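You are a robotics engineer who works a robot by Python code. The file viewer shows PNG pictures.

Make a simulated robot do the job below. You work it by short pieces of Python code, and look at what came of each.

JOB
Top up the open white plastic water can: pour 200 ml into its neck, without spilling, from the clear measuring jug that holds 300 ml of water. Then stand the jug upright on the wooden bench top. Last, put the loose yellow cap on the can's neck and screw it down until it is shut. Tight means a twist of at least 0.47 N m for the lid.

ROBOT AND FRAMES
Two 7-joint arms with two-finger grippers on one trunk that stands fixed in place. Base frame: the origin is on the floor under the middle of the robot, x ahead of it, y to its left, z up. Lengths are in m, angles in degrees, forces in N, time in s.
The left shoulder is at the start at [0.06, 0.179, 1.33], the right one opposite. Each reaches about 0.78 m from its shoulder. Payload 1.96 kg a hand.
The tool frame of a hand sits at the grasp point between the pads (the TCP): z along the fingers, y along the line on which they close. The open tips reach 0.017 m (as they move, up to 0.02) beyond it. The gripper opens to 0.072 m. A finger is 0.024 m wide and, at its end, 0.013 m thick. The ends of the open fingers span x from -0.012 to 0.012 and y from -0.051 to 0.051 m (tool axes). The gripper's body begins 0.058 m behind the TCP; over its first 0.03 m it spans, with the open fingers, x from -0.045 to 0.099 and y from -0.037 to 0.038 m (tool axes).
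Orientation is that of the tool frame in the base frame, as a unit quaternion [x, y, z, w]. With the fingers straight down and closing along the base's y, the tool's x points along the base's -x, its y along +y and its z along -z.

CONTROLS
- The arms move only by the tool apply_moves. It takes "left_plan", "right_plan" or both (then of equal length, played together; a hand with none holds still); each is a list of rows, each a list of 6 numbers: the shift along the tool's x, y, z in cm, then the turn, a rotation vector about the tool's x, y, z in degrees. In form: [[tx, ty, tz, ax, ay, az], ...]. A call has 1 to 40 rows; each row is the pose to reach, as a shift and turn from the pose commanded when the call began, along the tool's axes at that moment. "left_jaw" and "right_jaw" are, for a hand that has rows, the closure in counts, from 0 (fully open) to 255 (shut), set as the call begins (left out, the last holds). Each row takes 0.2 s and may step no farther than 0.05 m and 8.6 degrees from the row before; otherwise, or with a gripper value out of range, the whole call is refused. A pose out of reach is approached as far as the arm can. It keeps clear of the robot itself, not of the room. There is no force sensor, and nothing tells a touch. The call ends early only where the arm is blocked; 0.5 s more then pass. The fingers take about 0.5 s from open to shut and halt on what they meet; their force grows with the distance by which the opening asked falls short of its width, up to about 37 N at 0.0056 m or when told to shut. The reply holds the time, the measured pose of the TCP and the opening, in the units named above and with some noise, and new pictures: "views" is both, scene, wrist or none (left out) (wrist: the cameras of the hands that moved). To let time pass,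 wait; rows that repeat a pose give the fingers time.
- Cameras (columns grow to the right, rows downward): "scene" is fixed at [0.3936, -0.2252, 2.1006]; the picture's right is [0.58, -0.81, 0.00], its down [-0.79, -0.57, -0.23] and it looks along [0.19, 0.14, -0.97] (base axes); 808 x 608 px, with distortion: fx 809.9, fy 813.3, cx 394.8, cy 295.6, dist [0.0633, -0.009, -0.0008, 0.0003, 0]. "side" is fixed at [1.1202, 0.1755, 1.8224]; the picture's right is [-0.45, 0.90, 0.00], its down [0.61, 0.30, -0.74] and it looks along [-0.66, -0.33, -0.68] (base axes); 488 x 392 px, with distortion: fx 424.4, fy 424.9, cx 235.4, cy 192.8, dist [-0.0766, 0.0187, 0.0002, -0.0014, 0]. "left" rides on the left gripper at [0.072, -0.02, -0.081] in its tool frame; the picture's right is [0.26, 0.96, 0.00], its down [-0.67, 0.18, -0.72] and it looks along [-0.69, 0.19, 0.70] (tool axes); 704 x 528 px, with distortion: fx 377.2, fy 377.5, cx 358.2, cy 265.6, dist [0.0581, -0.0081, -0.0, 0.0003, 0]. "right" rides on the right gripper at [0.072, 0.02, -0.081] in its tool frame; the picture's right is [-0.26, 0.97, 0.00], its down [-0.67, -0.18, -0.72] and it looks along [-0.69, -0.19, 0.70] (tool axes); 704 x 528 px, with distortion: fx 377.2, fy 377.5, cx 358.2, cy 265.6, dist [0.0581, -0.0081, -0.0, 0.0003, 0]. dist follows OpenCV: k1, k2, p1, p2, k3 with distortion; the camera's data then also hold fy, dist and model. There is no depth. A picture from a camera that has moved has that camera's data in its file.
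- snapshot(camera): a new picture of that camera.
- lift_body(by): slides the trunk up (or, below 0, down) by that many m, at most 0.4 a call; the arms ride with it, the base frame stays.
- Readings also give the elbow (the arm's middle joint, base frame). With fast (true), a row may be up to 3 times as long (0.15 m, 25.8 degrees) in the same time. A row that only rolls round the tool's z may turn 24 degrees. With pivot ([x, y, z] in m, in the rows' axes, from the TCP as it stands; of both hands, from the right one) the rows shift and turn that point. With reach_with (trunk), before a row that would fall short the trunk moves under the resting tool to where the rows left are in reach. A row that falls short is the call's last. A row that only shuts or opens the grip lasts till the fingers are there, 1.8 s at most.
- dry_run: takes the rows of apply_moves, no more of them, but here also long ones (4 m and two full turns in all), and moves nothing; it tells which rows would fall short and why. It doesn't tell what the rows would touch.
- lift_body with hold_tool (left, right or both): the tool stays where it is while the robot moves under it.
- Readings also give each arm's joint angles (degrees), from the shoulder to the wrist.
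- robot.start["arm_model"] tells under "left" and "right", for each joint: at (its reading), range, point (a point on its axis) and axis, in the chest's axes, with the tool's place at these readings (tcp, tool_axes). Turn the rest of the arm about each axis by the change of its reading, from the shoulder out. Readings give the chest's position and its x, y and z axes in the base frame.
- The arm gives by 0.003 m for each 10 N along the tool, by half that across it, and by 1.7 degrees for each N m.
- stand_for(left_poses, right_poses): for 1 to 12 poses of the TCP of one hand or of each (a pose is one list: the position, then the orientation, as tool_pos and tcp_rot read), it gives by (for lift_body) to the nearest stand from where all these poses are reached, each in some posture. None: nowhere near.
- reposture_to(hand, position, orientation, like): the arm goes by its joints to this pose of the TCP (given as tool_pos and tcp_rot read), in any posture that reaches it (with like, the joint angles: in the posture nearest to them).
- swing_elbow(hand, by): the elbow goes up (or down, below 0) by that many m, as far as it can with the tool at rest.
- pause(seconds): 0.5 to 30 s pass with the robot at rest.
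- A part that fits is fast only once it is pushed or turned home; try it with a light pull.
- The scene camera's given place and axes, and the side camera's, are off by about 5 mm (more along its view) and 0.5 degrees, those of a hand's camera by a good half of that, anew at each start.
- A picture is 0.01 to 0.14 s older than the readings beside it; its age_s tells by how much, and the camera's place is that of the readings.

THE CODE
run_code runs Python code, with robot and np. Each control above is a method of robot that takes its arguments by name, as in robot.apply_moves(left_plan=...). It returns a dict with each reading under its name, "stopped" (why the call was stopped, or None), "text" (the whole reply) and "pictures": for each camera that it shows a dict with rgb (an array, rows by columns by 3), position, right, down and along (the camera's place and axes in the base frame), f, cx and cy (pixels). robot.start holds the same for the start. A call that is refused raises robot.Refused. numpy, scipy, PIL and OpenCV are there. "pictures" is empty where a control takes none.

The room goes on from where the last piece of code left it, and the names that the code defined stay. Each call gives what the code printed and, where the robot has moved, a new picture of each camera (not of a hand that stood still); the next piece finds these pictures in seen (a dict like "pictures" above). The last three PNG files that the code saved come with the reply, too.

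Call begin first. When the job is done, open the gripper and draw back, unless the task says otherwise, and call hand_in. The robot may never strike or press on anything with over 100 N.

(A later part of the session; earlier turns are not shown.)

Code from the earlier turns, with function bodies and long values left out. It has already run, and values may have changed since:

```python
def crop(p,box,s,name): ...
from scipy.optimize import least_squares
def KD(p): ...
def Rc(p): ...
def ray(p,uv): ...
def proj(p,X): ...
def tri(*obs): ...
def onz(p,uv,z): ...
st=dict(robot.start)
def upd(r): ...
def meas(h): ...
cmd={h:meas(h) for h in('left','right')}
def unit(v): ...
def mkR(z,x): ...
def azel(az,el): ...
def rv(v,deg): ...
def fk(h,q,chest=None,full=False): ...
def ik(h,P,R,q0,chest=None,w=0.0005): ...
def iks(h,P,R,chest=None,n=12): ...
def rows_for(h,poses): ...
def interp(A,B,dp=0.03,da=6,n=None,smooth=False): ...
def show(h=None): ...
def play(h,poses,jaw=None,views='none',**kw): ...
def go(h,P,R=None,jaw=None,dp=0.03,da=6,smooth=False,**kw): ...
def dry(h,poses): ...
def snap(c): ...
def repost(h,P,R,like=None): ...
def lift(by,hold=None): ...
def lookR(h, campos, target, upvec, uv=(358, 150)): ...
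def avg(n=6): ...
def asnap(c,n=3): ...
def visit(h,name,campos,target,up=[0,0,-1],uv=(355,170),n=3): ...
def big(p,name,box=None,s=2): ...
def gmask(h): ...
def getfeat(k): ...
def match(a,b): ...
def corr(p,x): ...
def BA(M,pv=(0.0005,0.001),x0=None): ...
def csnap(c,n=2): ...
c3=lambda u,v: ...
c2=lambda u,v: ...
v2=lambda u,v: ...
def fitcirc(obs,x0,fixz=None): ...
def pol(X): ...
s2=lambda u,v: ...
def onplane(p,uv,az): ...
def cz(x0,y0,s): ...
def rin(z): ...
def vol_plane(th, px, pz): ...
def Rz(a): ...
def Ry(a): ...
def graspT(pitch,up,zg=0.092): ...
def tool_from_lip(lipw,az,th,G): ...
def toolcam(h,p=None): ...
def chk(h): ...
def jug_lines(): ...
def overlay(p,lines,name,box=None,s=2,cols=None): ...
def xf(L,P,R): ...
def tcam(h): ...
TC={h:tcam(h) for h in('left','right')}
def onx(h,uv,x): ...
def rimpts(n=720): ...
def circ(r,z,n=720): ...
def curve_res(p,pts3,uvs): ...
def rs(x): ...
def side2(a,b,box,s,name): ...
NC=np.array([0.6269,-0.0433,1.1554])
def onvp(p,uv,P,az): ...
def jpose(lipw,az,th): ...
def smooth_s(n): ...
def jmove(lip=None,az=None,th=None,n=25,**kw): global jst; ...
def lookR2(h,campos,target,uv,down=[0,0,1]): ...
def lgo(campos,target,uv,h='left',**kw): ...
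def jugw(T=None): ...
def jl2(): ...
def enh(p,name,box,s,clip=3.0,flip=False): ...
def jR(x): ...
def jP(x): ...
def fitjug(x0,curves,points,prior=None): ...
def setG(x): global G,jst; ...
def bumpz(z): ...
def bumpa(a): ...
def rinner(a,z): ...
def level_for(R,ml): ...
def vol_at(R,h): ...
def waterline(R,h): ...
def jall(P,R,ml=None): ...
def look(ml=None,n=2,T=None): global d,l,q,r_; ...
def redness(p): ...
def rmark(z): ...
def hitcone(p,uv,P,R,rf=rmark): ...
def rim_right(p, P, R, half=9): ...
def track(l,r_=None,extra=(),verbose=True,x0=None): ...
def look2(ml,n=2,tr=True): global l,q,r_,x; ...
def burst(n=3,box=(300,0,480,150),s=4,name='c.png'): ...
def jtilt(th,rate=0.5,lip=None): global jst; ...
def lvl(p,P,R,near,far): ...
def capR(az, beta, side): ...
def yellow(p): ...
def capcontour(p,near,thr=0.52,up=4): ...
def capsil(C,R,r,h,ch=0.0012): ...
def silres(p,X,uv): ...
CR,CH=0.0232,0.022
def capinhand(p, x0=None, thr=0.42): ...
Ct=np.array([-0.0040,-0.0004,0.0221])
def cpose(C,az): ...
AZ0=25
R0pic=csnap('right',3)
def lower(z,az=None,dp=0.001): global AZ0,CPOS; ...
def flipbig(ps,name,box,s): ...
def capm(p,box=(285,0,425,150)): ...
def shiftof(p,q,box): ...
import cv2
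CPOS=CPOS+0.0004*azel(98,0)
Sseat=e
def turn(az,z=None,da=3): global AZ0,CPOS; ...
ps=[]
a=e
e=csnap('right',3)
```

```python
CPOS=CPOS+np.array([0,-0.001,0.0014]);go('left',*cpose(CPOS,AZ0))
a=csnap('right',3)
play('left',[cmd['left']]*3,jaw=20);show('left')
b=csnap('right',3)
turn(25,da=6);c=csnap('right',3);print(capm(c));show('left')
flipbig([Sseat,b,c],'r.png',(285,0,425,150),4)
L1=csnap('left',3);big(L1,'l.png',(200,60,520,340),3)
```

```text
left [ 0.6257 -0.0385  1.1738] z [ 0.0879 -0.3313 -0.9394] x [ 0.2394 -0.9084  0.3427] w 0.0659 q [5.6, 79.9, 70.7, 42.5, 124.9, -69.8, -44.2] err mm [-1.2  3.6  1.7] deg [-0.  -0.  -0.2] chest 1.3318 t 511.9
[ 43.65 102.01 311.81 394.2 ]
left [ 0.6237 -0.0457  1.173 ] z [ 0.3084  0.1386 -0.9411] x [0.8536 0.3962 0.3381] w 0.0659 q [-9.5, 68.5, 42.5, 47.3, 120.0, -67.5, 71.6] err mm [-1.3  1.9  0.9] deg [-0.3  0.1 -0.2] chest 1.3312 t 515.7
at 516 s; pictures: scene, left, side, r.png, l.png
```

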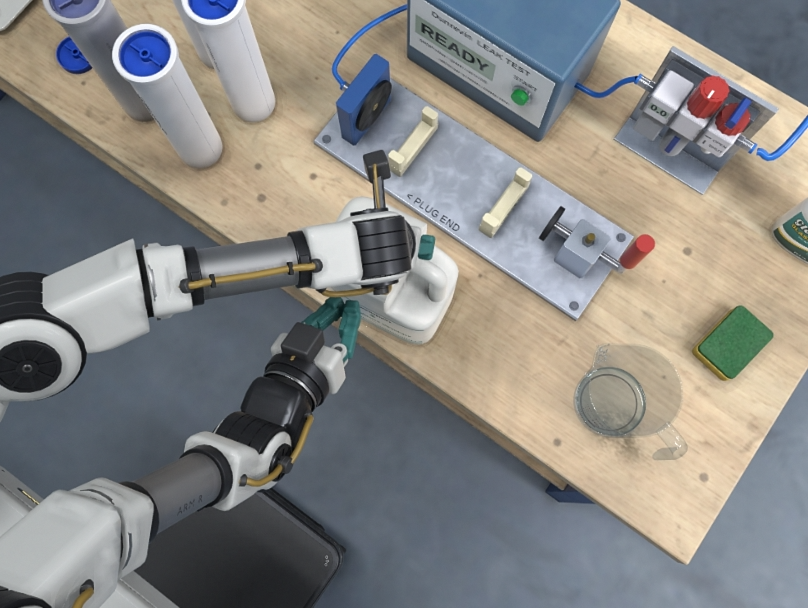

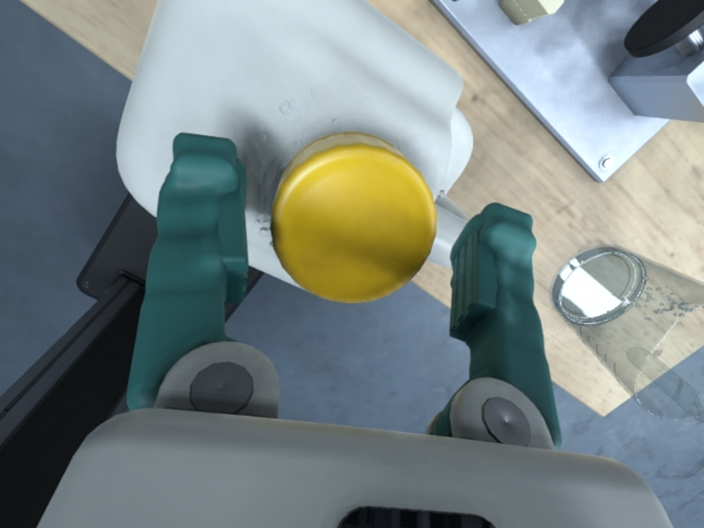

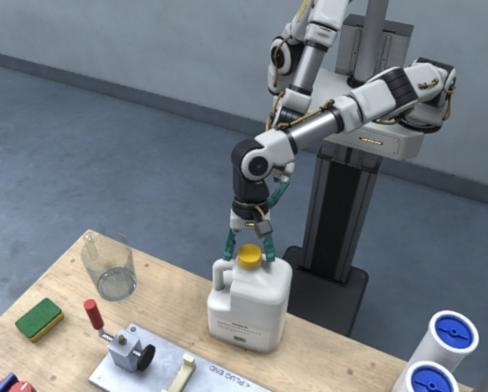

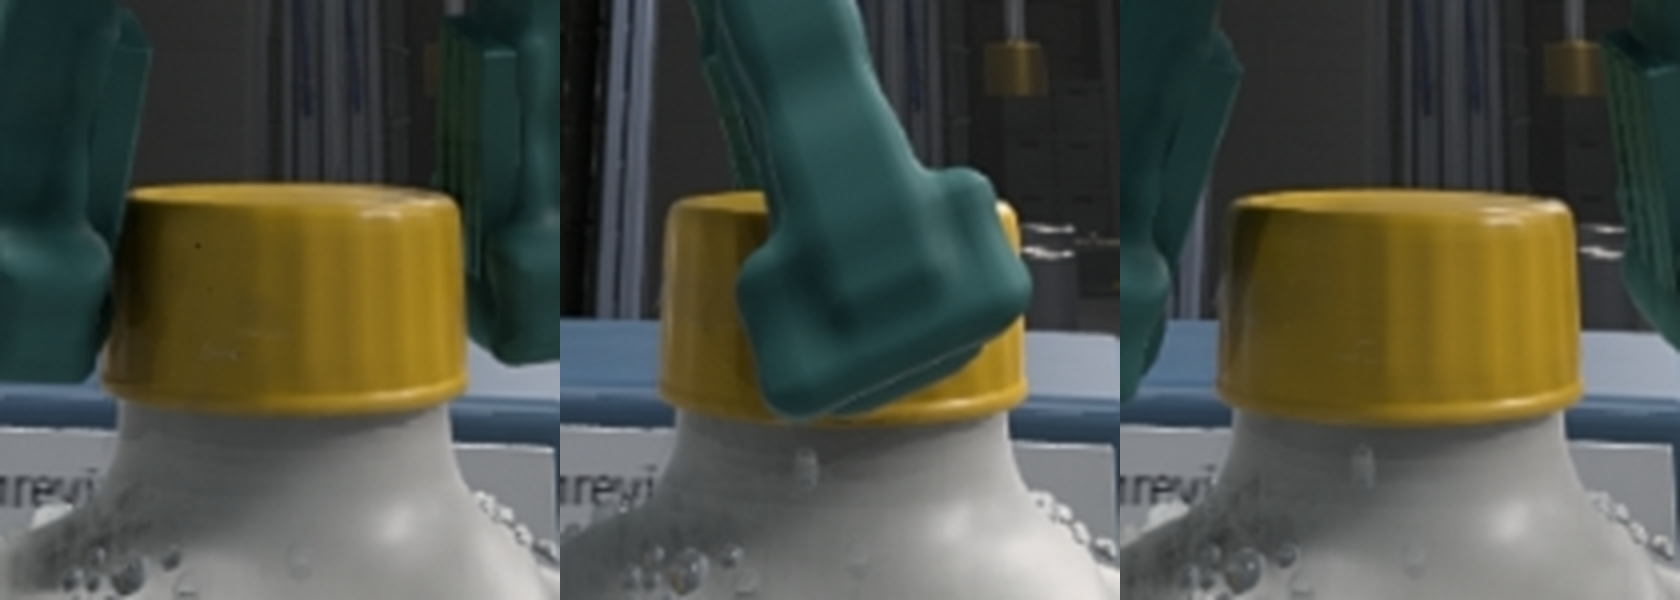

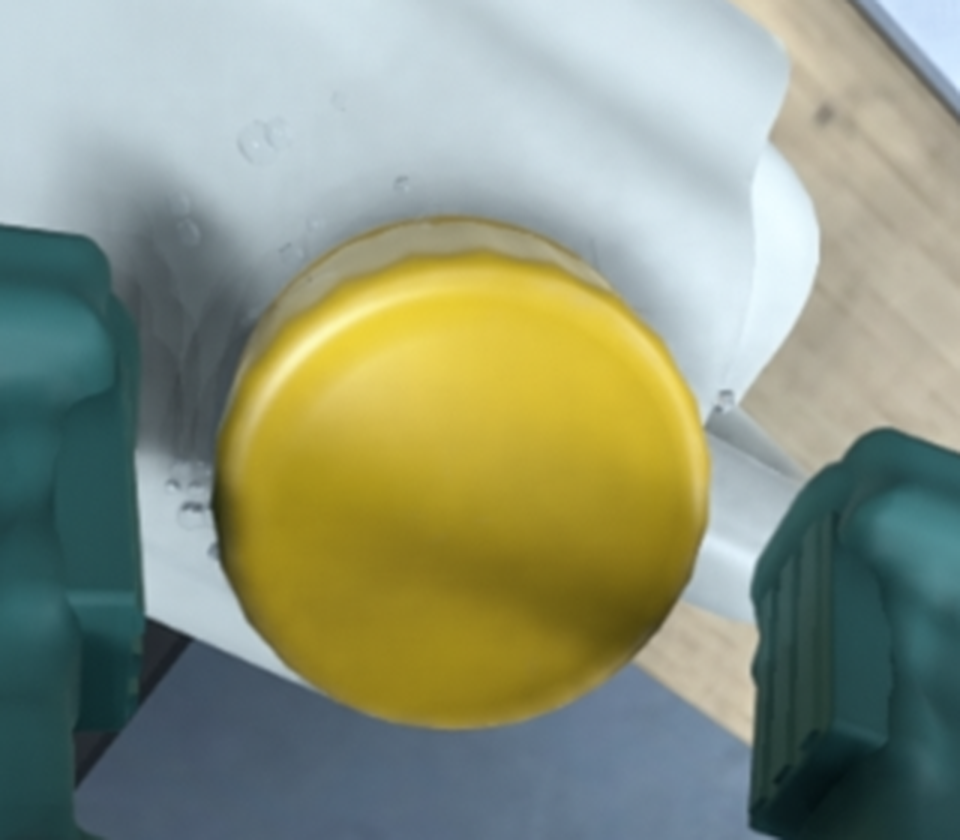

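```python
HB=np.array([0.639,-0.112,1.075])
for az,el in ((70,-25),(75,-25),(80,-20),(65,-20),(85,-25),(70,-15)):
    R=mkR(azel(az,el),np.array([0,0,-1.]));z=R[:,2]
    R1=mkR(azel(40,-25),np.array([0,0,-1.]))
    path=interp(cmd['right'],(np.array([0.52,-0.19,1.17]),R1),0.04,8)
    path+=interp(path[-1],(HB-0.07*z,R),0.04,8)
    path+=interp(path[-1],(HB,R),0.04,8)
    print(az,el,len(path));r=dry('right',path)
print({k:v for k,v in r.items() if k not in('text','pictures')})
print([ (j['range']) for j in robot.start['arm_model']['right']['joints']] if 'joints' in robot.start['arm_model']['right'] else robot.start['arm_model']['right'])
```

```text
70 -25 10
every row is in reach
75 -25 11
every row is in reach
80 -20 12
every row is in reach
65 -20 10
every row is in reach
85 -25 12
right hand would fall short: row 10, 11, 12 (row 10: the arm is stretched; short by 0.007 m and 2.0 degrees; the last pose is in reach with the trunk moved by -0.05 m; with reach_with the robot looks for a place from which the rows are in reach)
70 -15 10
every row is in reach
{'stopped': None, 'every row is in reach': ''}
{'at': [2.96, 43.71, -79.62, 74.78, -136.97, -93.91, 104.96], 'range': [[-129.0, 129.0], [-18.0, 155.0], [-147.0, 147.0], [2.0, 147.0], [-164.0, 164.0], [-115.0, 55.0], [-172.0, 172.0]], 'point': [[0.0574, -0.1777, -0.0994], [0.0571, -0.1776, 0.0006], [0.1129, -0.1805, 0.0593], [0.2458, -0.2213, 0.1919], [0.2938, -0.3101, 0.2242], [0.3486, -0.5152, 0.2393], [0.3489, -0.5153, 0.1693]], 'axis': [[0.0021, -0.0007, -1.0], [0.0516, 0.9987, -0.0006], [0.6886, -0.0352, 0.7243], [0.7208, 0.1429, -0.6783], [0.2575, -0.9637, 0.0707], [-0.966, -0.2584, -0.0032], [0.0038, -0.0016, -1.0]], 'slides': [False, False, False, False, False, False, False], 'tcp': [0.3494, -0.5155, 0.0513],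 'tool_axes': [[-1.0, -0.0002, -0.0038], [-0.0002, 1.0, -0.0016], [0.0038, -0.0016, -1.0]]}
at 516 s; pictures: scene, side
```

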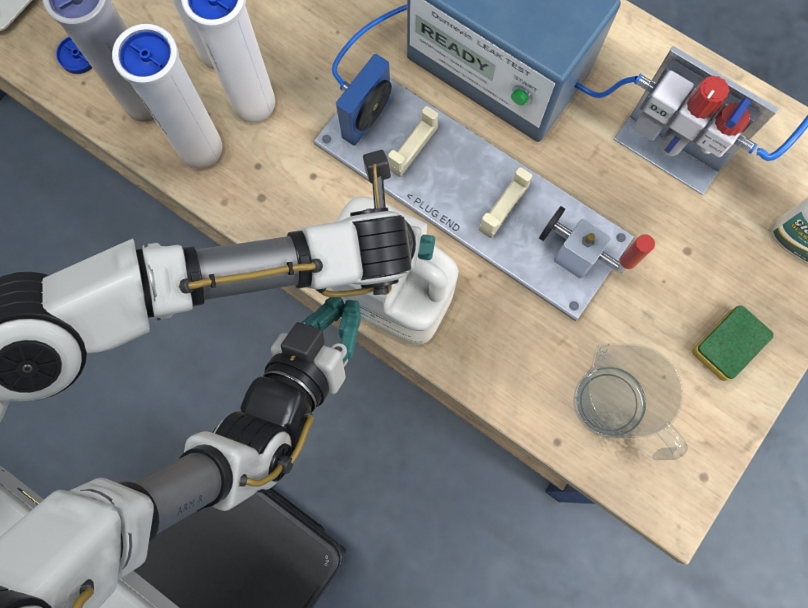

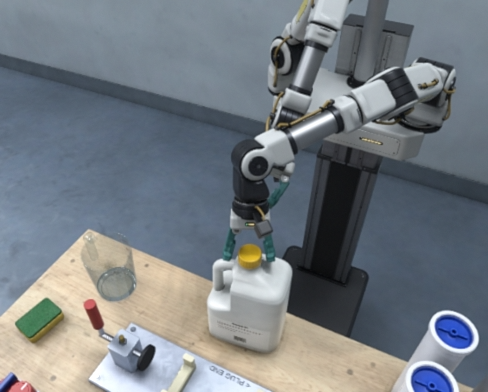

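```python
RVIEW=(cmd['right'][0].copy(),cmd['right'][1].copy());C100=c
RH=mkR(azel(72,-22),np.array([0,0,-1.]));zH=RH[:,2]
R1=mkR(azel(35,-25),np.array([0,0,-1.]))
go('right',[0.51,-0.18,1.15],R1,jaw=100,dp=0.025,da=6,smooth=True);H1=csnap('right',3);show('right')
go('right',HB-0.075*zH,RH,dp=0.02,da=5,smooth=True);H2=csnap('right',3);show('right')
bar=[np.array([HB+[0,0,dz] for dz in (-0.03,0.025)]),HB]
overlay(H1,bar,'h1.png',None,1.5);overlay(H2,bar,'h2.png',None,1.5)
```

```text
right [ 0.5093 -0.1801  1.1505] z [ 0.7438  0.5194 -0.4208] x [-0.3462 -0.2392 -0.9072] w 0.0436 q [-17.5, 47.2, -36.4, 124.0, -51.0, -74.3, 30.0] err mm [-0.7 -0.1  0.5] deg [ 0.2 -0.  -0.1] chest 1.3319 t 518.3
right [ 0.616  -0.1773  1.103 ] z [ 0.2835  0.8831 -0.3737] x [-0.1153 -0.3555 -0.9275] w 0.0436 q [1.5, 81.6, -33.4, 55.6, -75.3, -90.4, 49.4] err mm [-1.5  0.8 -0.1] deg [0.1 0.  0.2] chest 1.3331 t 521.5
at 522 s; pictures: scene, right, side, h1.png, h2.png
```

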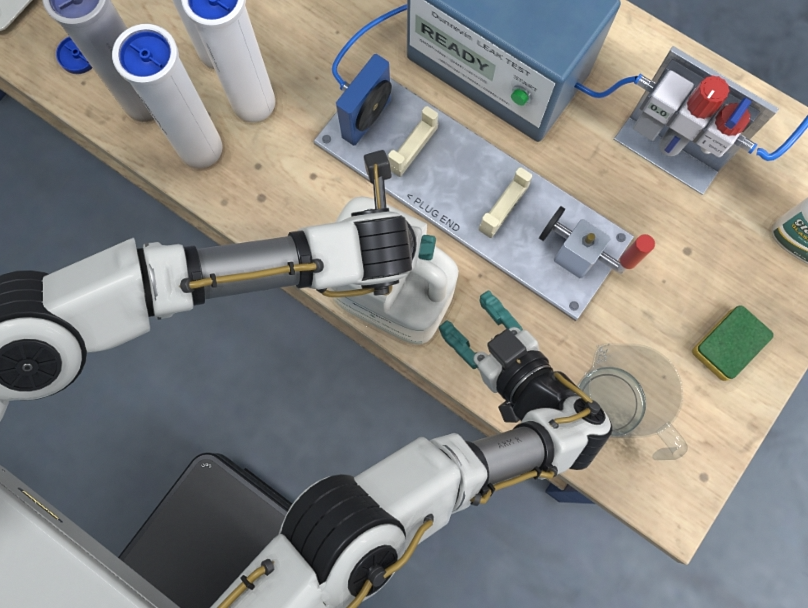

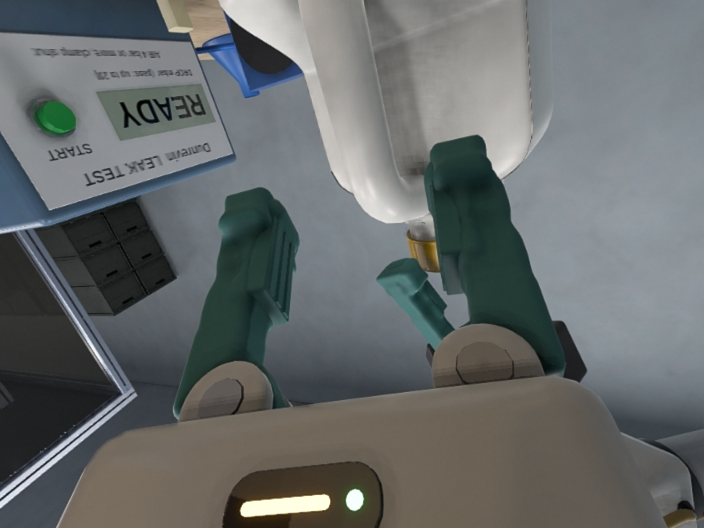

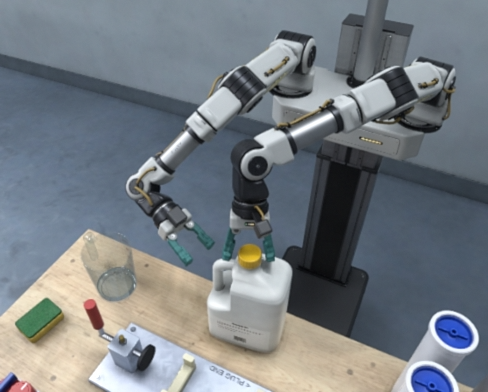

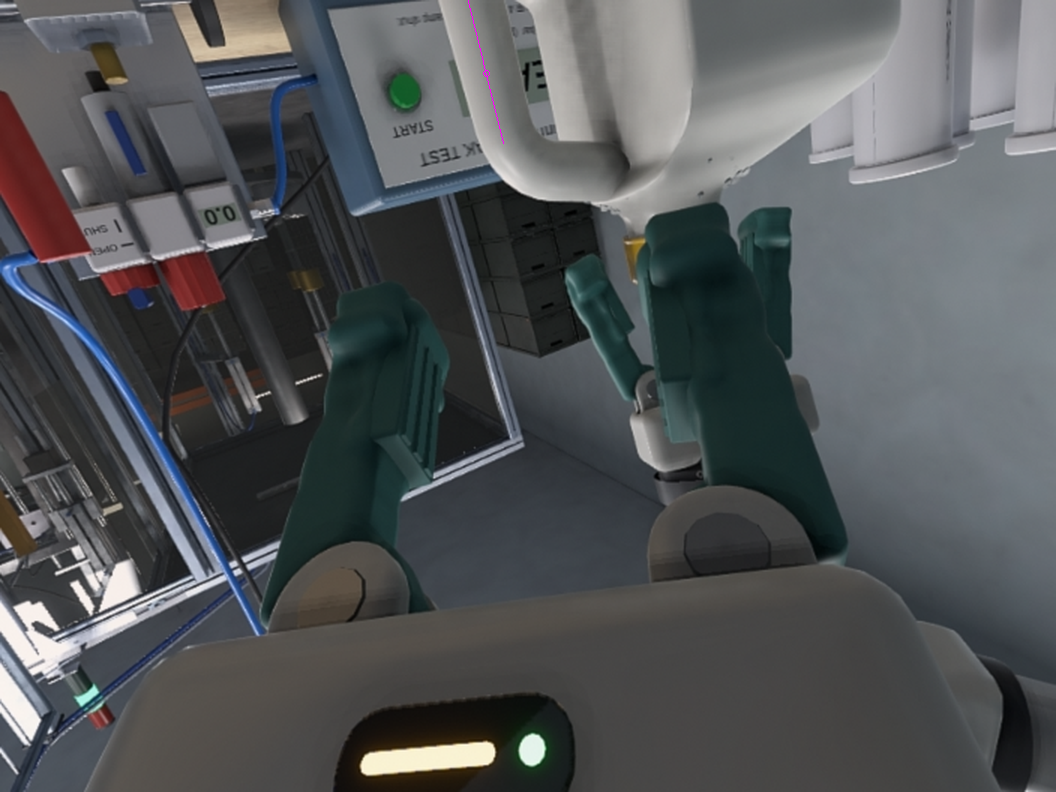

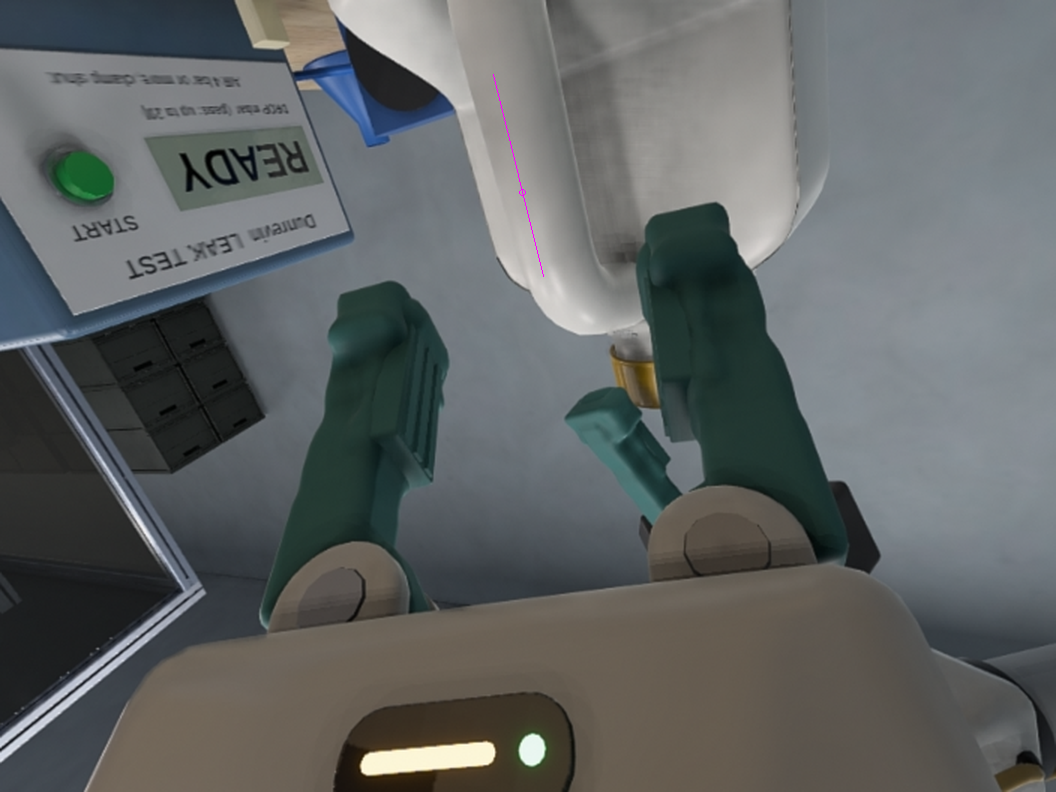

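```python
def barfit(obs):
    # obs: list of (pic, u, v) on silhouette edges of a vertical cylinder
    def rs(x):
        o=[]
        for p,u,v in obs:
            d=ray(p,(u,v));d=np.array(d).reshape(-1)[-3:];n=unit(np.array([-d[1],d[0]]))
            o.append(abs((x[:2]-p['position'][:2])@n)-x[2])
        return np.array(o)*1000
    s=least_squares(rs,[0.636,-0.112,0.011],x_scale=0.001);print(s.x,np.round(s.fun,1));return s.x
print(ray(H1,(300,50)))
for p,rows,(a0,a1) in ((H1,(40,60),(295,360)),(H2,(100,130),(310,400))):
    g=p['rgb'].astype(int).sum(2)//3
    for r in rows: print(r,[(u,g[r,u]) for u in range(a0,a1,2)].__repr__().replace('np.int64',''))
big(H1,'h1.png',(270,0,450,150),5);big(H2,'h2.png',(270,20,450,230),4)
```

```text
(array([ 0.4112, -0.2243,  1.1197]), array([ 0.904 ,  0.3861, -0.1835]))
40 [(295, (125)), (297, (124)), (299, (109)), (301, (96)), (303, (145)), (305, (180)), (307, (171)), (309, (167)), (311, (161)), (313, (156)), (315, (152)), (317, (149)), (319, (143)), (321, (138)), (323, (133)), (325, (129)), (327, (124)), (329, (119)), (331, (111)), (333, (104)), (335, (102)), (337, (102)), (339, (102)), (341, (97)), (343, (95)), (345, (110)), (347, (87)), (349, (88)), (351, (89)), (353, (88)), (355, (82)), (357, (63)), (359, (27))]
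60 [(295, (129)), (297, (129)), (299, (129)), (301, (127)), (303, (119)), (305, (92)), (307, (91)), (309, (167)), (311, (178)), (313, (172)), (315, (167)), (317, (161)), (319, (156)), (321, (152)), (323, (146)), (325, (141)), (327, (134)), (329, (130)), (331, (126)), (333, (119)), (335, (114)), (337, (106)), (339, (101)), (341, (98)), (343, (98)), (345, (97)), (347, (97)), (349, (111)), (351, (38)), (353, (92)), (355, (92)), (357, (91)), (359, (92))]
100 [(310, (117)), (312, (181)), (314, (175)), (316, (176)), (318, (178)), (320, (176)), (322, (174)), (324, (168)), (326, (154)), (328, (152)), (330, (152)), (332, (152)), (334, (154)), (336, (154)), (338, (155)), (340, (155)), (342, (154)), (344, (153)), (346, (151)), (348, (150)), (350, (147)), (352, (144)), (354, (142)), (356, (139)), (358, (136)), (360, (133)), (362, (131)), (364, (128)), (366, (126)), (368, (122)), (370, (119)), (372, (116)), (374, (115)), (376, (112)), (378, (108)), (380, (108)), (382, (125)), (384, (102)), (386, (102)), (388, (104)), (390, (103)), (392, (103)), (394, (109)), (396, (111)), (398, (111))]
130 [(310, (117)), (312, (116)), (314, (116)), (316, (116)), (318, (115)), (320, (176)), (322, (180)), (324, (182)), (326, (181)), (328, (180)), (330, (179)), (332, (179)), (334, (171)), (336, (169)), (338, (169)), (340, (170)), (342, (169)), (344, (169)), (346, (167)), (348, (165)), (350, (162)), (352, (159)), (354, (159)), (356, (157)), (358, (155)), (360, (151)), (362, (148)), (364, (145)), (366, (142)), (368, (140)), (370, (136)), (372, (133)), (374, (129)), (376, (124)), (378, (121)), (380, (116)), (382, (112)), (384, (108)), (386, (111)), (388, (128)), (390, (111)), (392, (108)), (394, (111)), (396, (109)), (398, (109))]
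at 522 s; pictures: h1.png, h2.png
```

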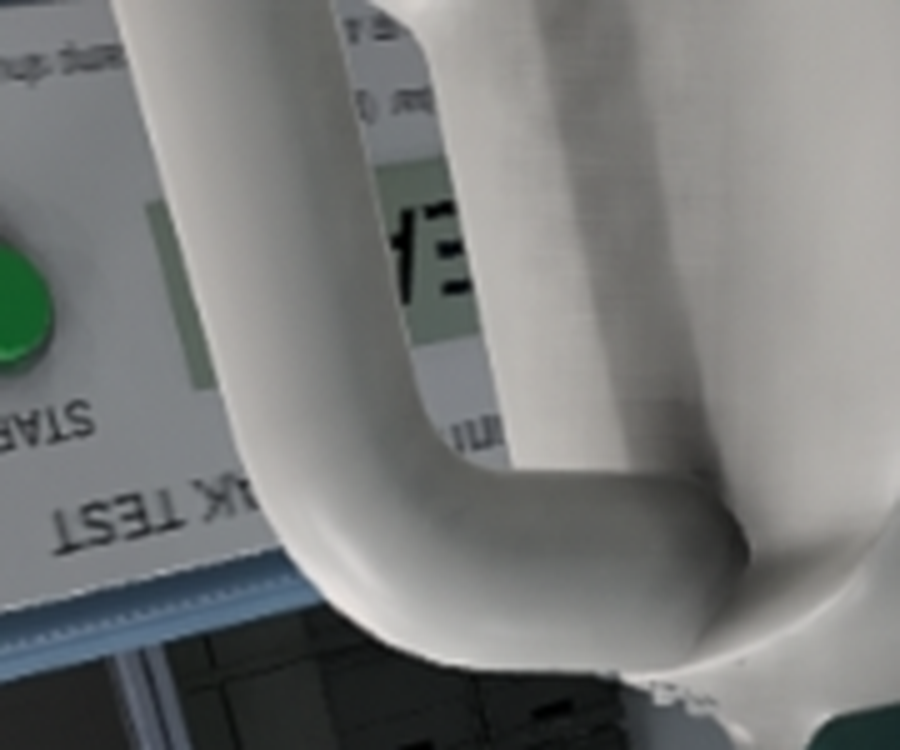

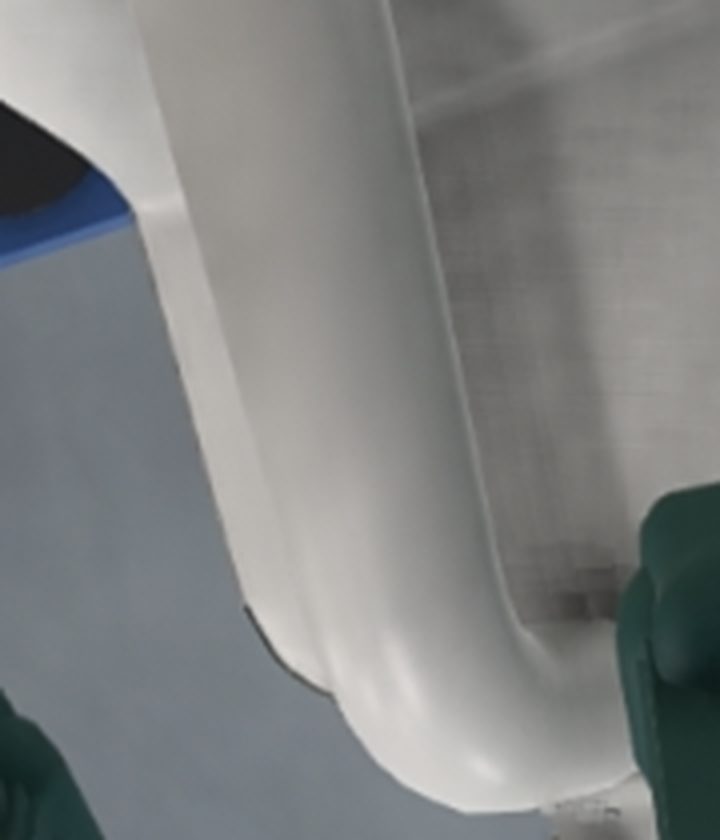

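```python
hb=barfit([(H1,302.5,40),(H1,346,40),(H1,308,60),(H1,350,60),(H2,324.5,100),(H2,383,100),(H2,333,130),(H2,389,130)])
# body wall behind the handle: edge in H1
o,d=ray(H1,(270+470/5,200/5));print(o,d)
ax=azel(100,0)
for s in np.arange(0.24,0.33,0.01):
    X=o+d*s;print(round(s,2),X,'along',round((X-NC)@ax,4),'across',round((X-NC)@azel(10,0),4))
print('bar along',(np.r_[hb[:2],0]-NC)@ax,(np.r_[hb[:2],0]-NC)@azel(10,0))
for uv in ((270+500/5,470/5),(270+500/5,668/5),(270+420/5,30/5)):
    o,d=ray(H1,uv);s=((NC-o)@azel(10,0))/(d@azel(10,0));X=o+d*s;print(X,(X-NC)@ax)
```

```text
[ 0.6327 -0.1138  0.0117] [ 0.2  0.2  0.  -0.  -0.  -0.1 -0.2 -0.1]
[ 0.4112 -0.2243  1.1197] [ 0.8399  0.5159 -0.1686]
0.24 [ 0.6128 -0.1005  1.0793] along -0.0539 across -0.0238
0.25 [ 0.6212 -0.0953  1.0776] along -0.0502 across -0.0147
0.26 [ 0.6296 -0.0902  1.0759] along -0.0466 across -0.0055
0.27 [ 0.638  -0.085   1.0742] along -0.043 across 0.0037
0.28 [ 0.6464 -0.0798  1.0725] along -0.0394 across 0.0128
0.29 [ 0.6548 -0.0747  1.0708] along -0.0357 across 0.022
0.3 [ 0.6632 -0.0695  1.0692] along -0.0321 across 0.0312
0.31 [ 0.6716 -0.0644  1.0675] along -0.0285 across 0.0403
0.32 [ 0.68   -0.0592  1.0658] along -0.0249 across 0.0495
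0.33 [ 0.6884 -0.054   1.0641] along -0.0213 across 0.0587
bar along -0.07038723691775861 -0.006531334040772463
[ 0.6352 -0.0903  1.1038] -0.04776754390397618
[ 0.6362 -0.0959  1.1262] -0.05337128631142097
[ 0.6349 -0.0889  1.0575] -0.04628389048669222
at 522 s; pictures: none, as the robot has not moved
```

```python
HB=np.array([hb[0],hb[1],1.081]);RH=mkR(azel(75,-20),np.array([0,0,-1.]));zH=RH[:,2]
path=interp(cmd['right'],(HB-0.035*zH,RH),0.01,3,smooth=True)
dry('right',path+[(HB,RH)])
play('right',path,jaw=115);H3=csnap('right',3);show('right')
P,R=cmd['right']
lines=[np.array([HB+[0,0,dz] for dz in (-0.03,0.025)])+s*0.0117*R[:,1] for s in (-1,0,1)]
overlay(H3,lines,'h1.png',(180,0,560,330),3)
```

```text
every row is in reach
right [ 0.623  -0.1447  1.0942] z [ 0.2432  0.9095 -0.3373] x [-0.0895 -0.3252 -0.9414] w 0.0396 q [0.6, 85.4, -31.3, 49.5, -74.6, -89.7, 50.8] err mm [-1.2  0.8  1.2] deg [ 0.3  0.1 -0. ] chest 1.3331 t 523.2
at 523 s; pictures: scene, right, side, h1.png
```

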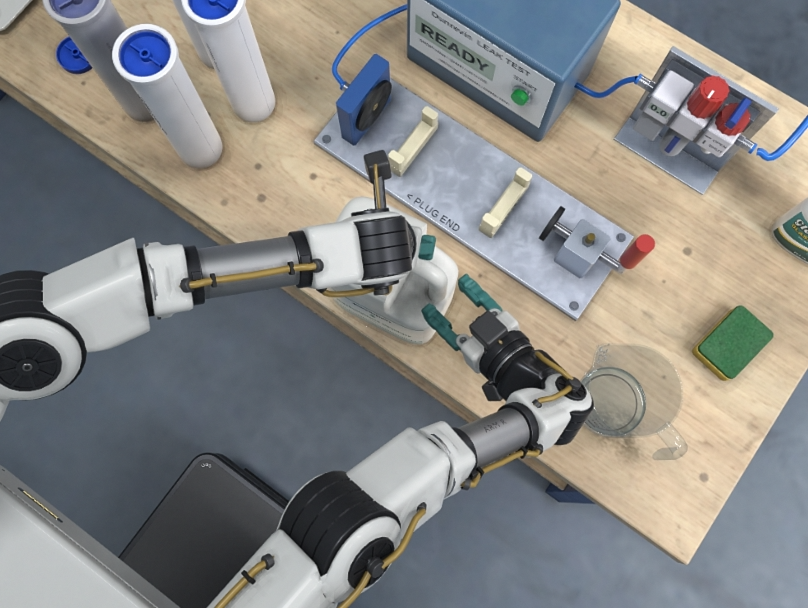

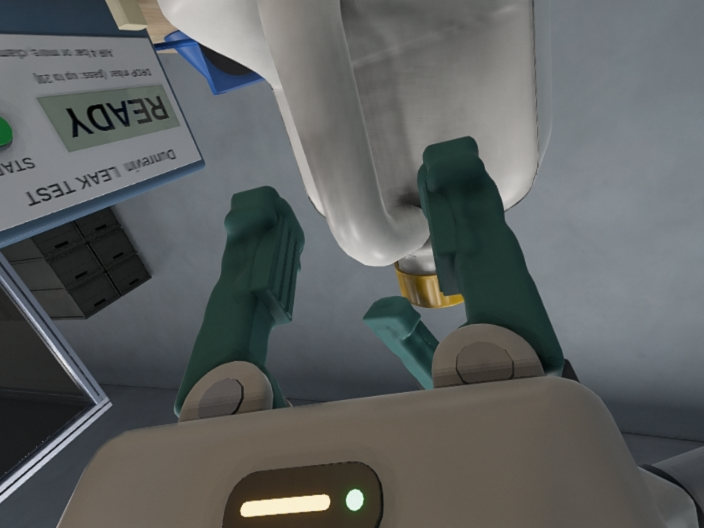

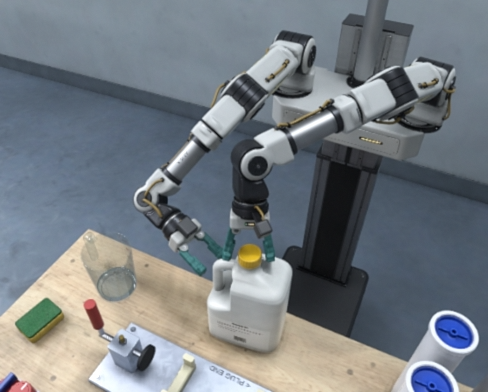

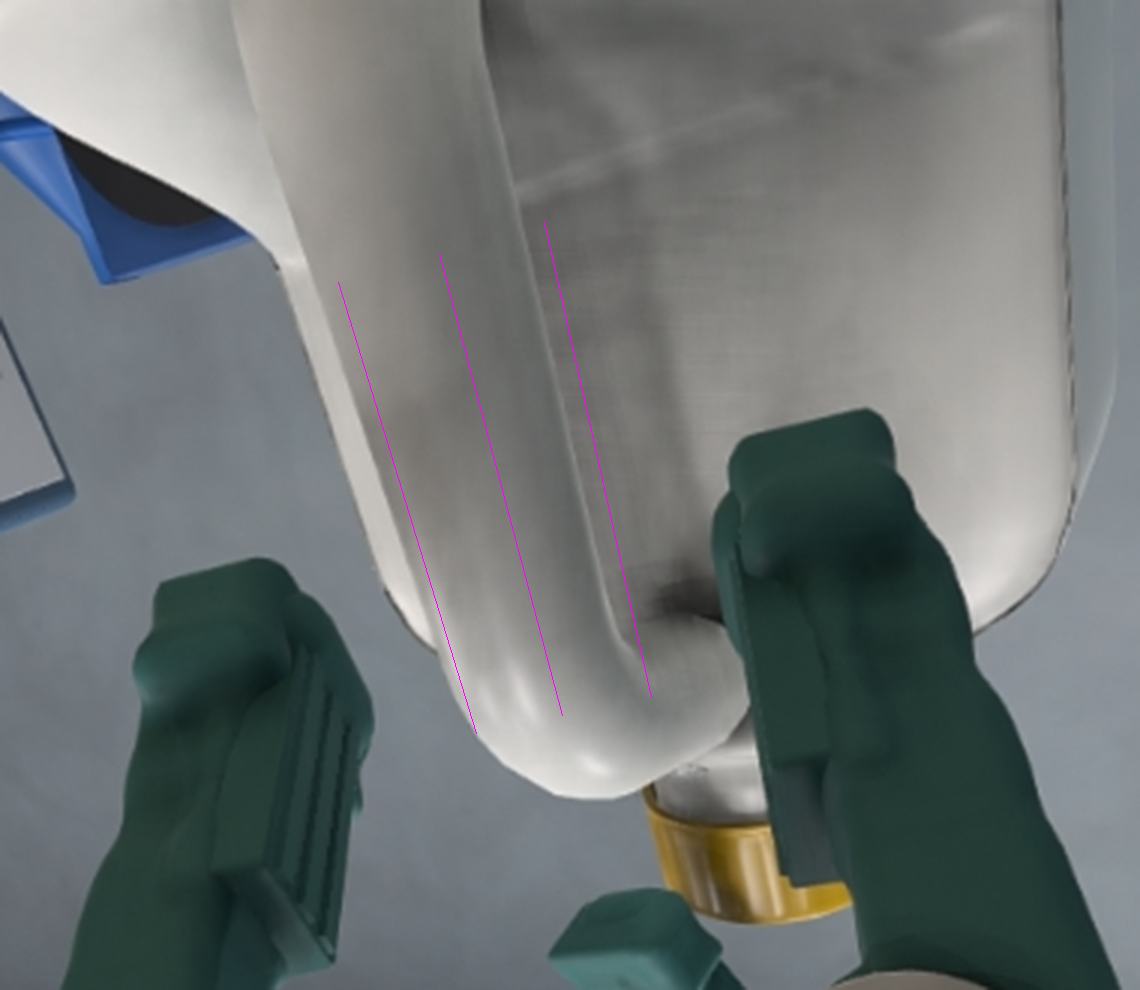

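```python
HB=HB+0.0015*azel(-15,0)
go('right',HB-0.005*zH,RH,dp=0.006,smooth=True);H4=csnap('right',3);show('right')
t=dict(TC['right']);t['rgb']=H4['rgb']
up=RH.T@np.array([0,0,1.])
lines=[np.array([np.array([0,s*0.0117,0.005])+up*dz for dz in (-0.03,0.018)]) for s in (-1,0,1)]
overlay(t,lines,'h1.png',(180,20,560,350),3)
```

```text
right [ 0.6317 -0.1157  1.0823] z [ 0.2417  0.9088 -0.34  ] x [-0.0906 -0.3278 -0.9404] w 0.0396 q [-1.0, 87.9, -30.1, 45.6, -73.5, -86.3, 52.5] err mm [-1.2  3.  -0.4] deg [0.2 0.1 0. ] chest 1.3331 t 525.0
at 525 s; pictures: scene, right, side, h1.png
```

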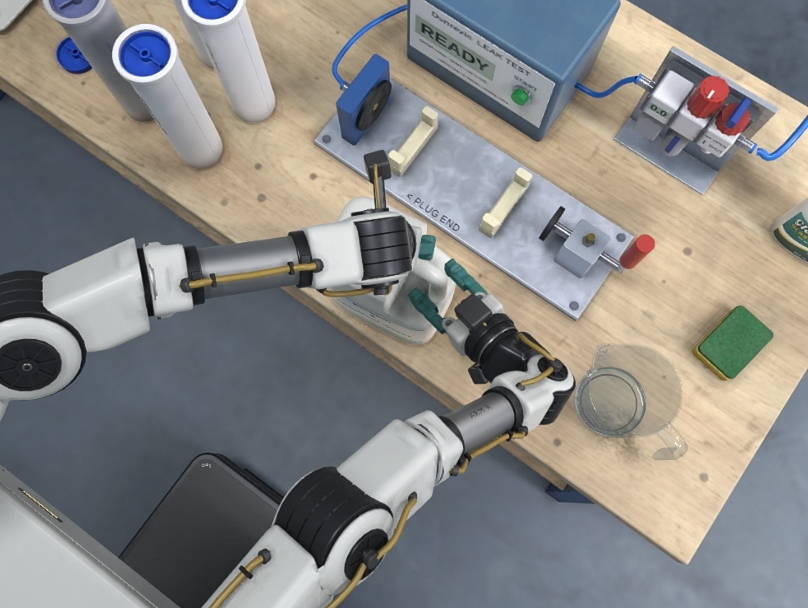

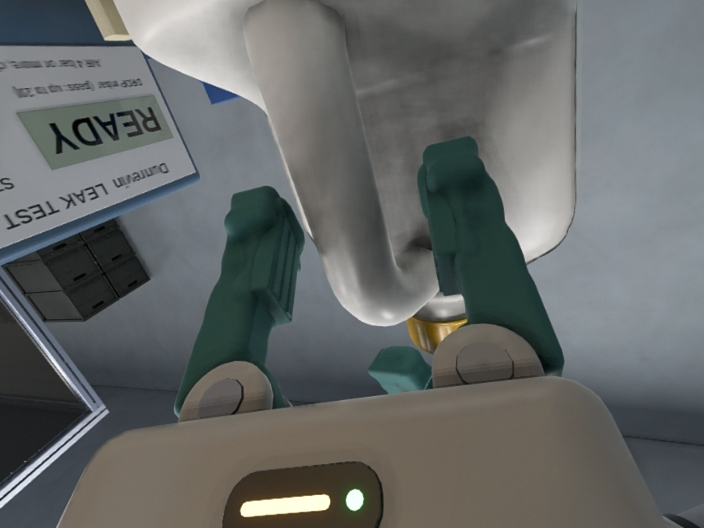

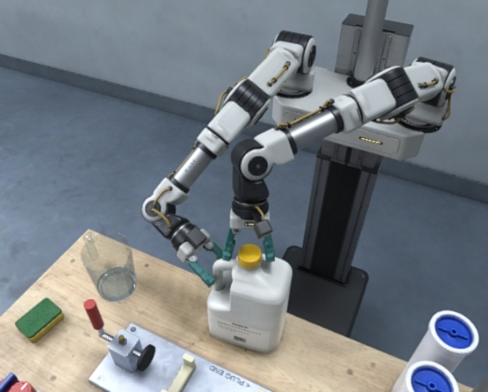

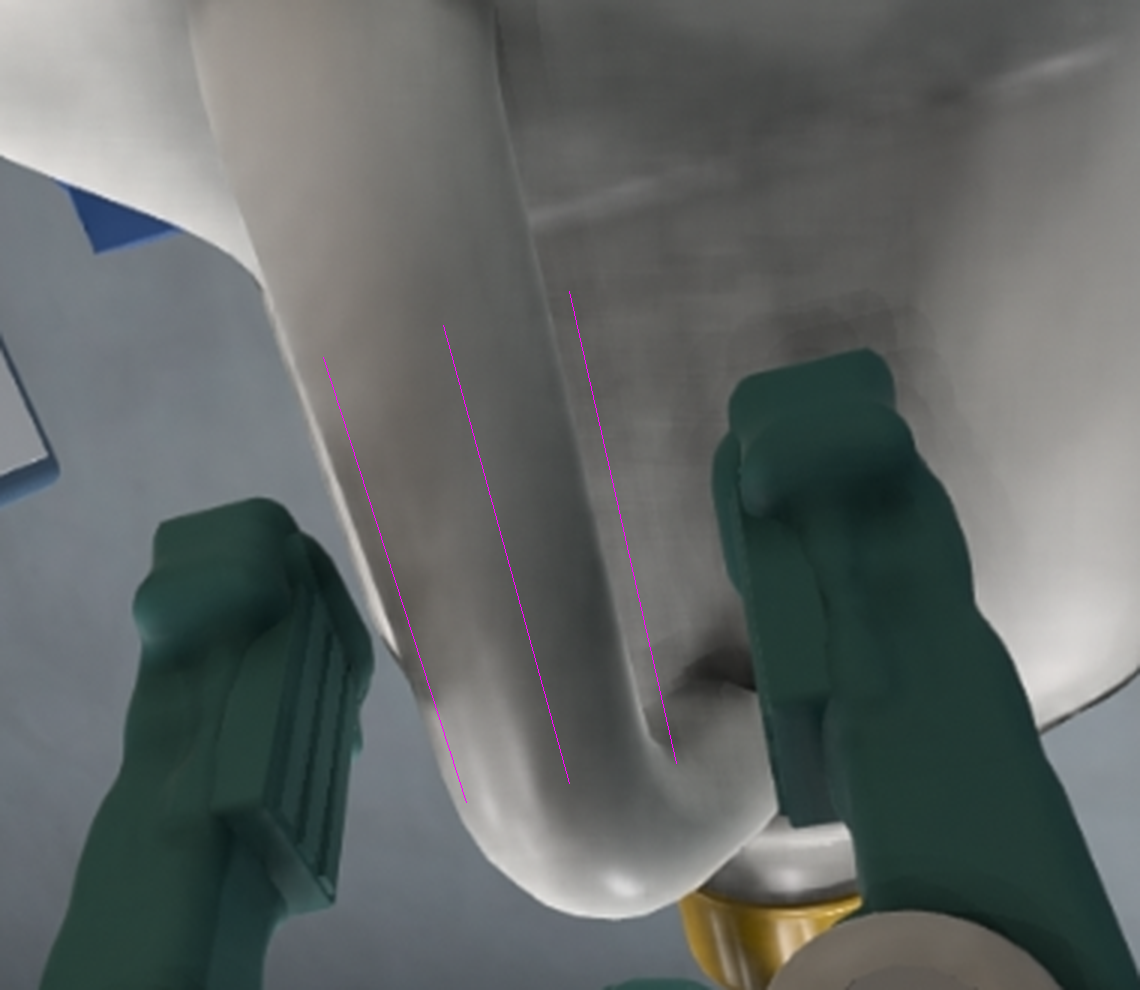

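```python
HB=HB-0.0018*RH[:,1]
go('right',HB-0.005*zH,RH,dp=0.001)
La=csnap('left',3)
for j in (150,170,185,215):
    play('right',[cmd['right']]*2,jaw=j);print(j,st['right_width'])
H5=csnap('right',3);show('right');Lb=csnap('left',3)
t['rgb']=H5['rgb'];overlay(t,lines,'h1.png',(180,20,560,350),3)
print(shiftof(La,Lb,(260,120,450,310)),shiftof(L1,Lb,(260,120,450,310)))
```

```text
150 0.0297
170 0.0237
185 0.0237
215 0.0237
right [ 0.6338 -0.1181  1.0833] z [ 0.2426  0.9068 -0.3446] x [-0.0904 -0.3326 -0.9387] w 0.0237 q [-0.7, 88.4, -30.3, 44.2, -73.7, -86.1, 53.3] err mm [-0.9  1.   0.6] deg [-0.1  0.1 -0. ] chest 1.3331 t 529.5
[-0.04  0.99] [-2.38  0.49]
at 530 s; pictures: scene, right, side, h1.png
```

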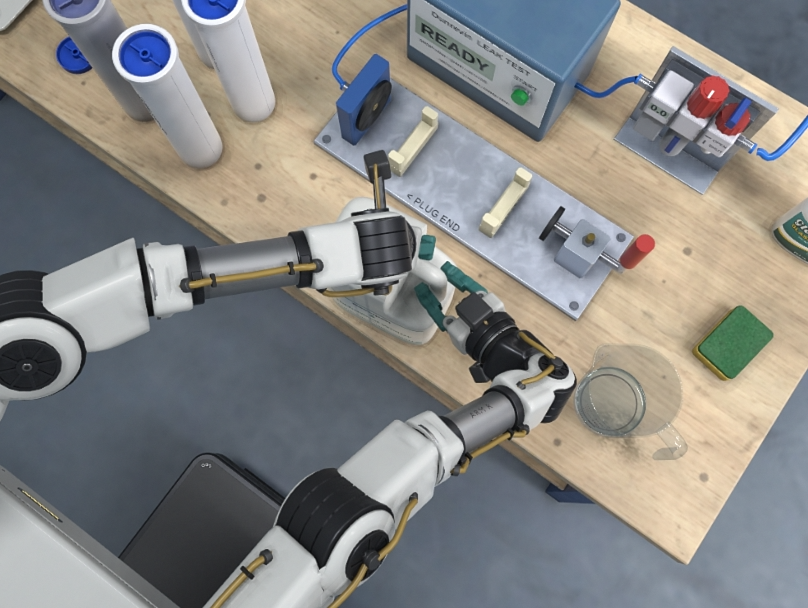

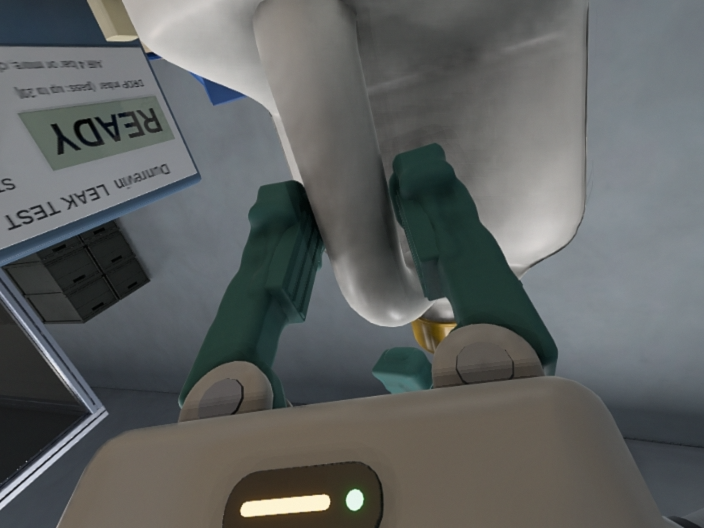

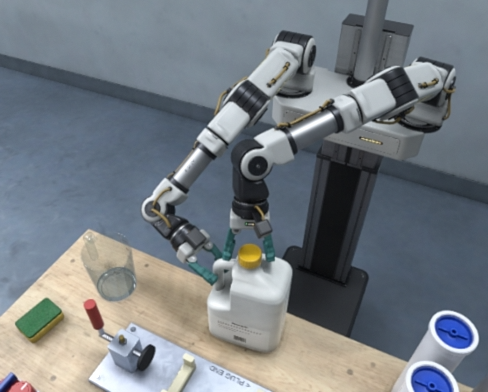

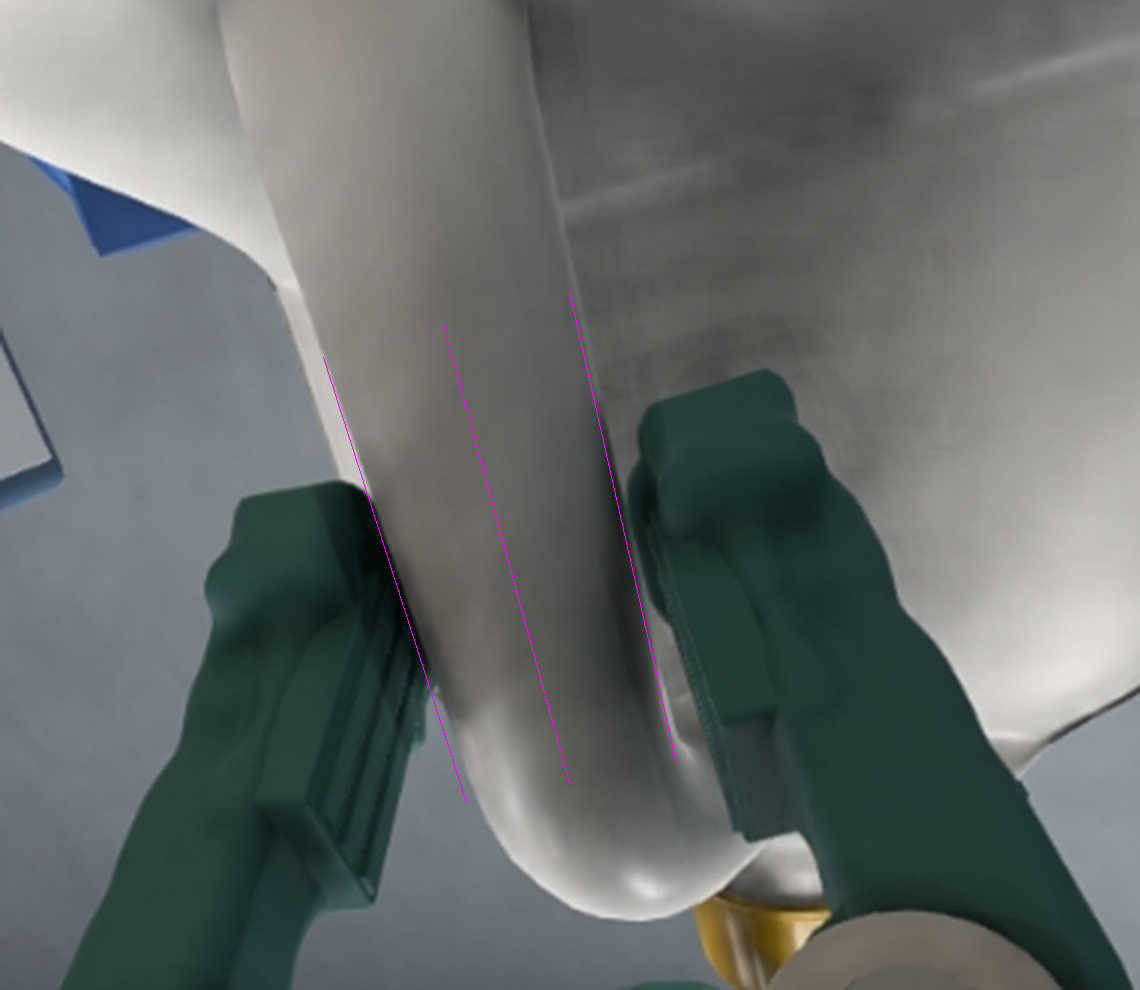

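```python
Lb=csnap('left',3)
x,Rcap,tt=capinhand(Lb);print(Ct, (x-Ct)*1000, cmd['left'][1]@(x-Ct)*1000,CPOS)
overlay(tt,[capsil(x,Rcap,CR,CH)],'l.png',(200,60,520,340),3)
show('left')
```

```text
cap in hand mm [-7.929  -1.8635 22.5791] lean [-3.3157 -8.059 ] res 0.37186919506758503
[-0.004  -0.0004  0.0221] [-3.929  -1.4635  0.4791] [-3.8162 -0.1647 -1.794 ] [ 0.6283 -0.0456  1.15  ]
left [ 0.6234 -0.0448  1.1723] z [ 0.3107  0.1384 -0.9404] x [0.8546 0.3925 0.3401] w 0.0659 q [-9.4, 68.4, 42.5, 47.9, 119.8, -67.2, 71.8] err mm [-1.6  2.8  0.2] deg [-0.2  0.  -0.4] chest 1.3331 t 529.5
at 530 s; pictures: l.png
```

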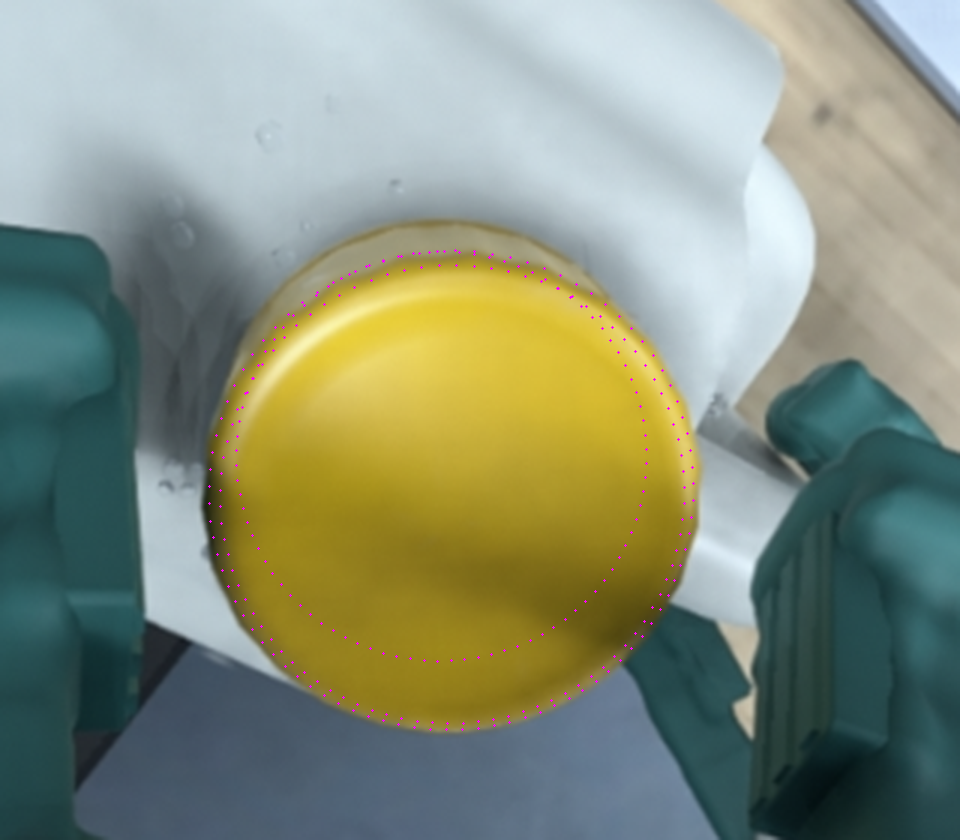

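```python
def capbox(p):
    a=p['rgb'].astype(float)[100:330,240:480]
    y=((a[...,0]+a[...,1])/2-a[...,2])/(a.sum(2)/3+8)
    m=(y>0.45)&(a[...,0]>a[...,1])
    n,l,s_,c_=cv2.connectedComponentsWithStats(m.astype(np.uint8));k=1+np.argmax(s_[1:,4])
    b=s_[k];return dict(u=(b[0]+240,b[0]+b[2]+240),v=(b[1]+100,b[1]+b[3]+100),c=np.round(c_[k]+[240,100],1))
CPOS=np.array([0.6269,-0.0437,1.151]);AZ0=28
go('left',*cpose(CPOS,AZ0),dp=0.002,da=3)
a=csnap('left',2);print(capbox(a))
for j in (70,90,125):
    play('left',[cmd['left']]*2,jaw=j);print(j,st['left_width'])
G2=csnap('left',3);print(capbox(G2));show()
Ra=csnap('right',3);print(shiftof(H5,Ra,(130,0,600,130)))
side2(a,G2,(200,60,520,340),2.5,'l.png')
```

```text
{'u': (np.int32(279), np.int32(441)), 'v': (np.int32(147), np.int32(304)), 'c': array([359.4, 225.1])}
70 0.0521
90 0.0474
125 0.0474
{'u': (np.int32(280), np.int32(442)), 'v': (np.int32(146), np.int32(303)), 'c': array([359.4, 224.3])}
left [ 0.6242 -0.0441  1.174 ] z [ 0.303   0.1535 -0.9406] x [0.8332 0.4363 0.3396] w 0.0474 q [-9.7, 68.3, 42.0, 47.7, 119.9, -68.1, 74.6] err mm [0.5 1.7 0.9] deg [-0.3  0.  -0.5] chest 1.3331 t 533.2
right [ 0.6338 -0.1181  1.0833] z [ 0.2418  0.908  -0.3422] x [-0.091  -0.3299 -0.9396] w 0.0237 q [-0.7, 88.4, -30.2, 44.3, -73.7, -86.2, 53.3] err mm [-0.9  1.   0.6] deg [0.  0.2 0. ] chest 1.3331 t 533.2
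[-0.2  -0.19]
at 533 s; pictures: scene, left, side
```

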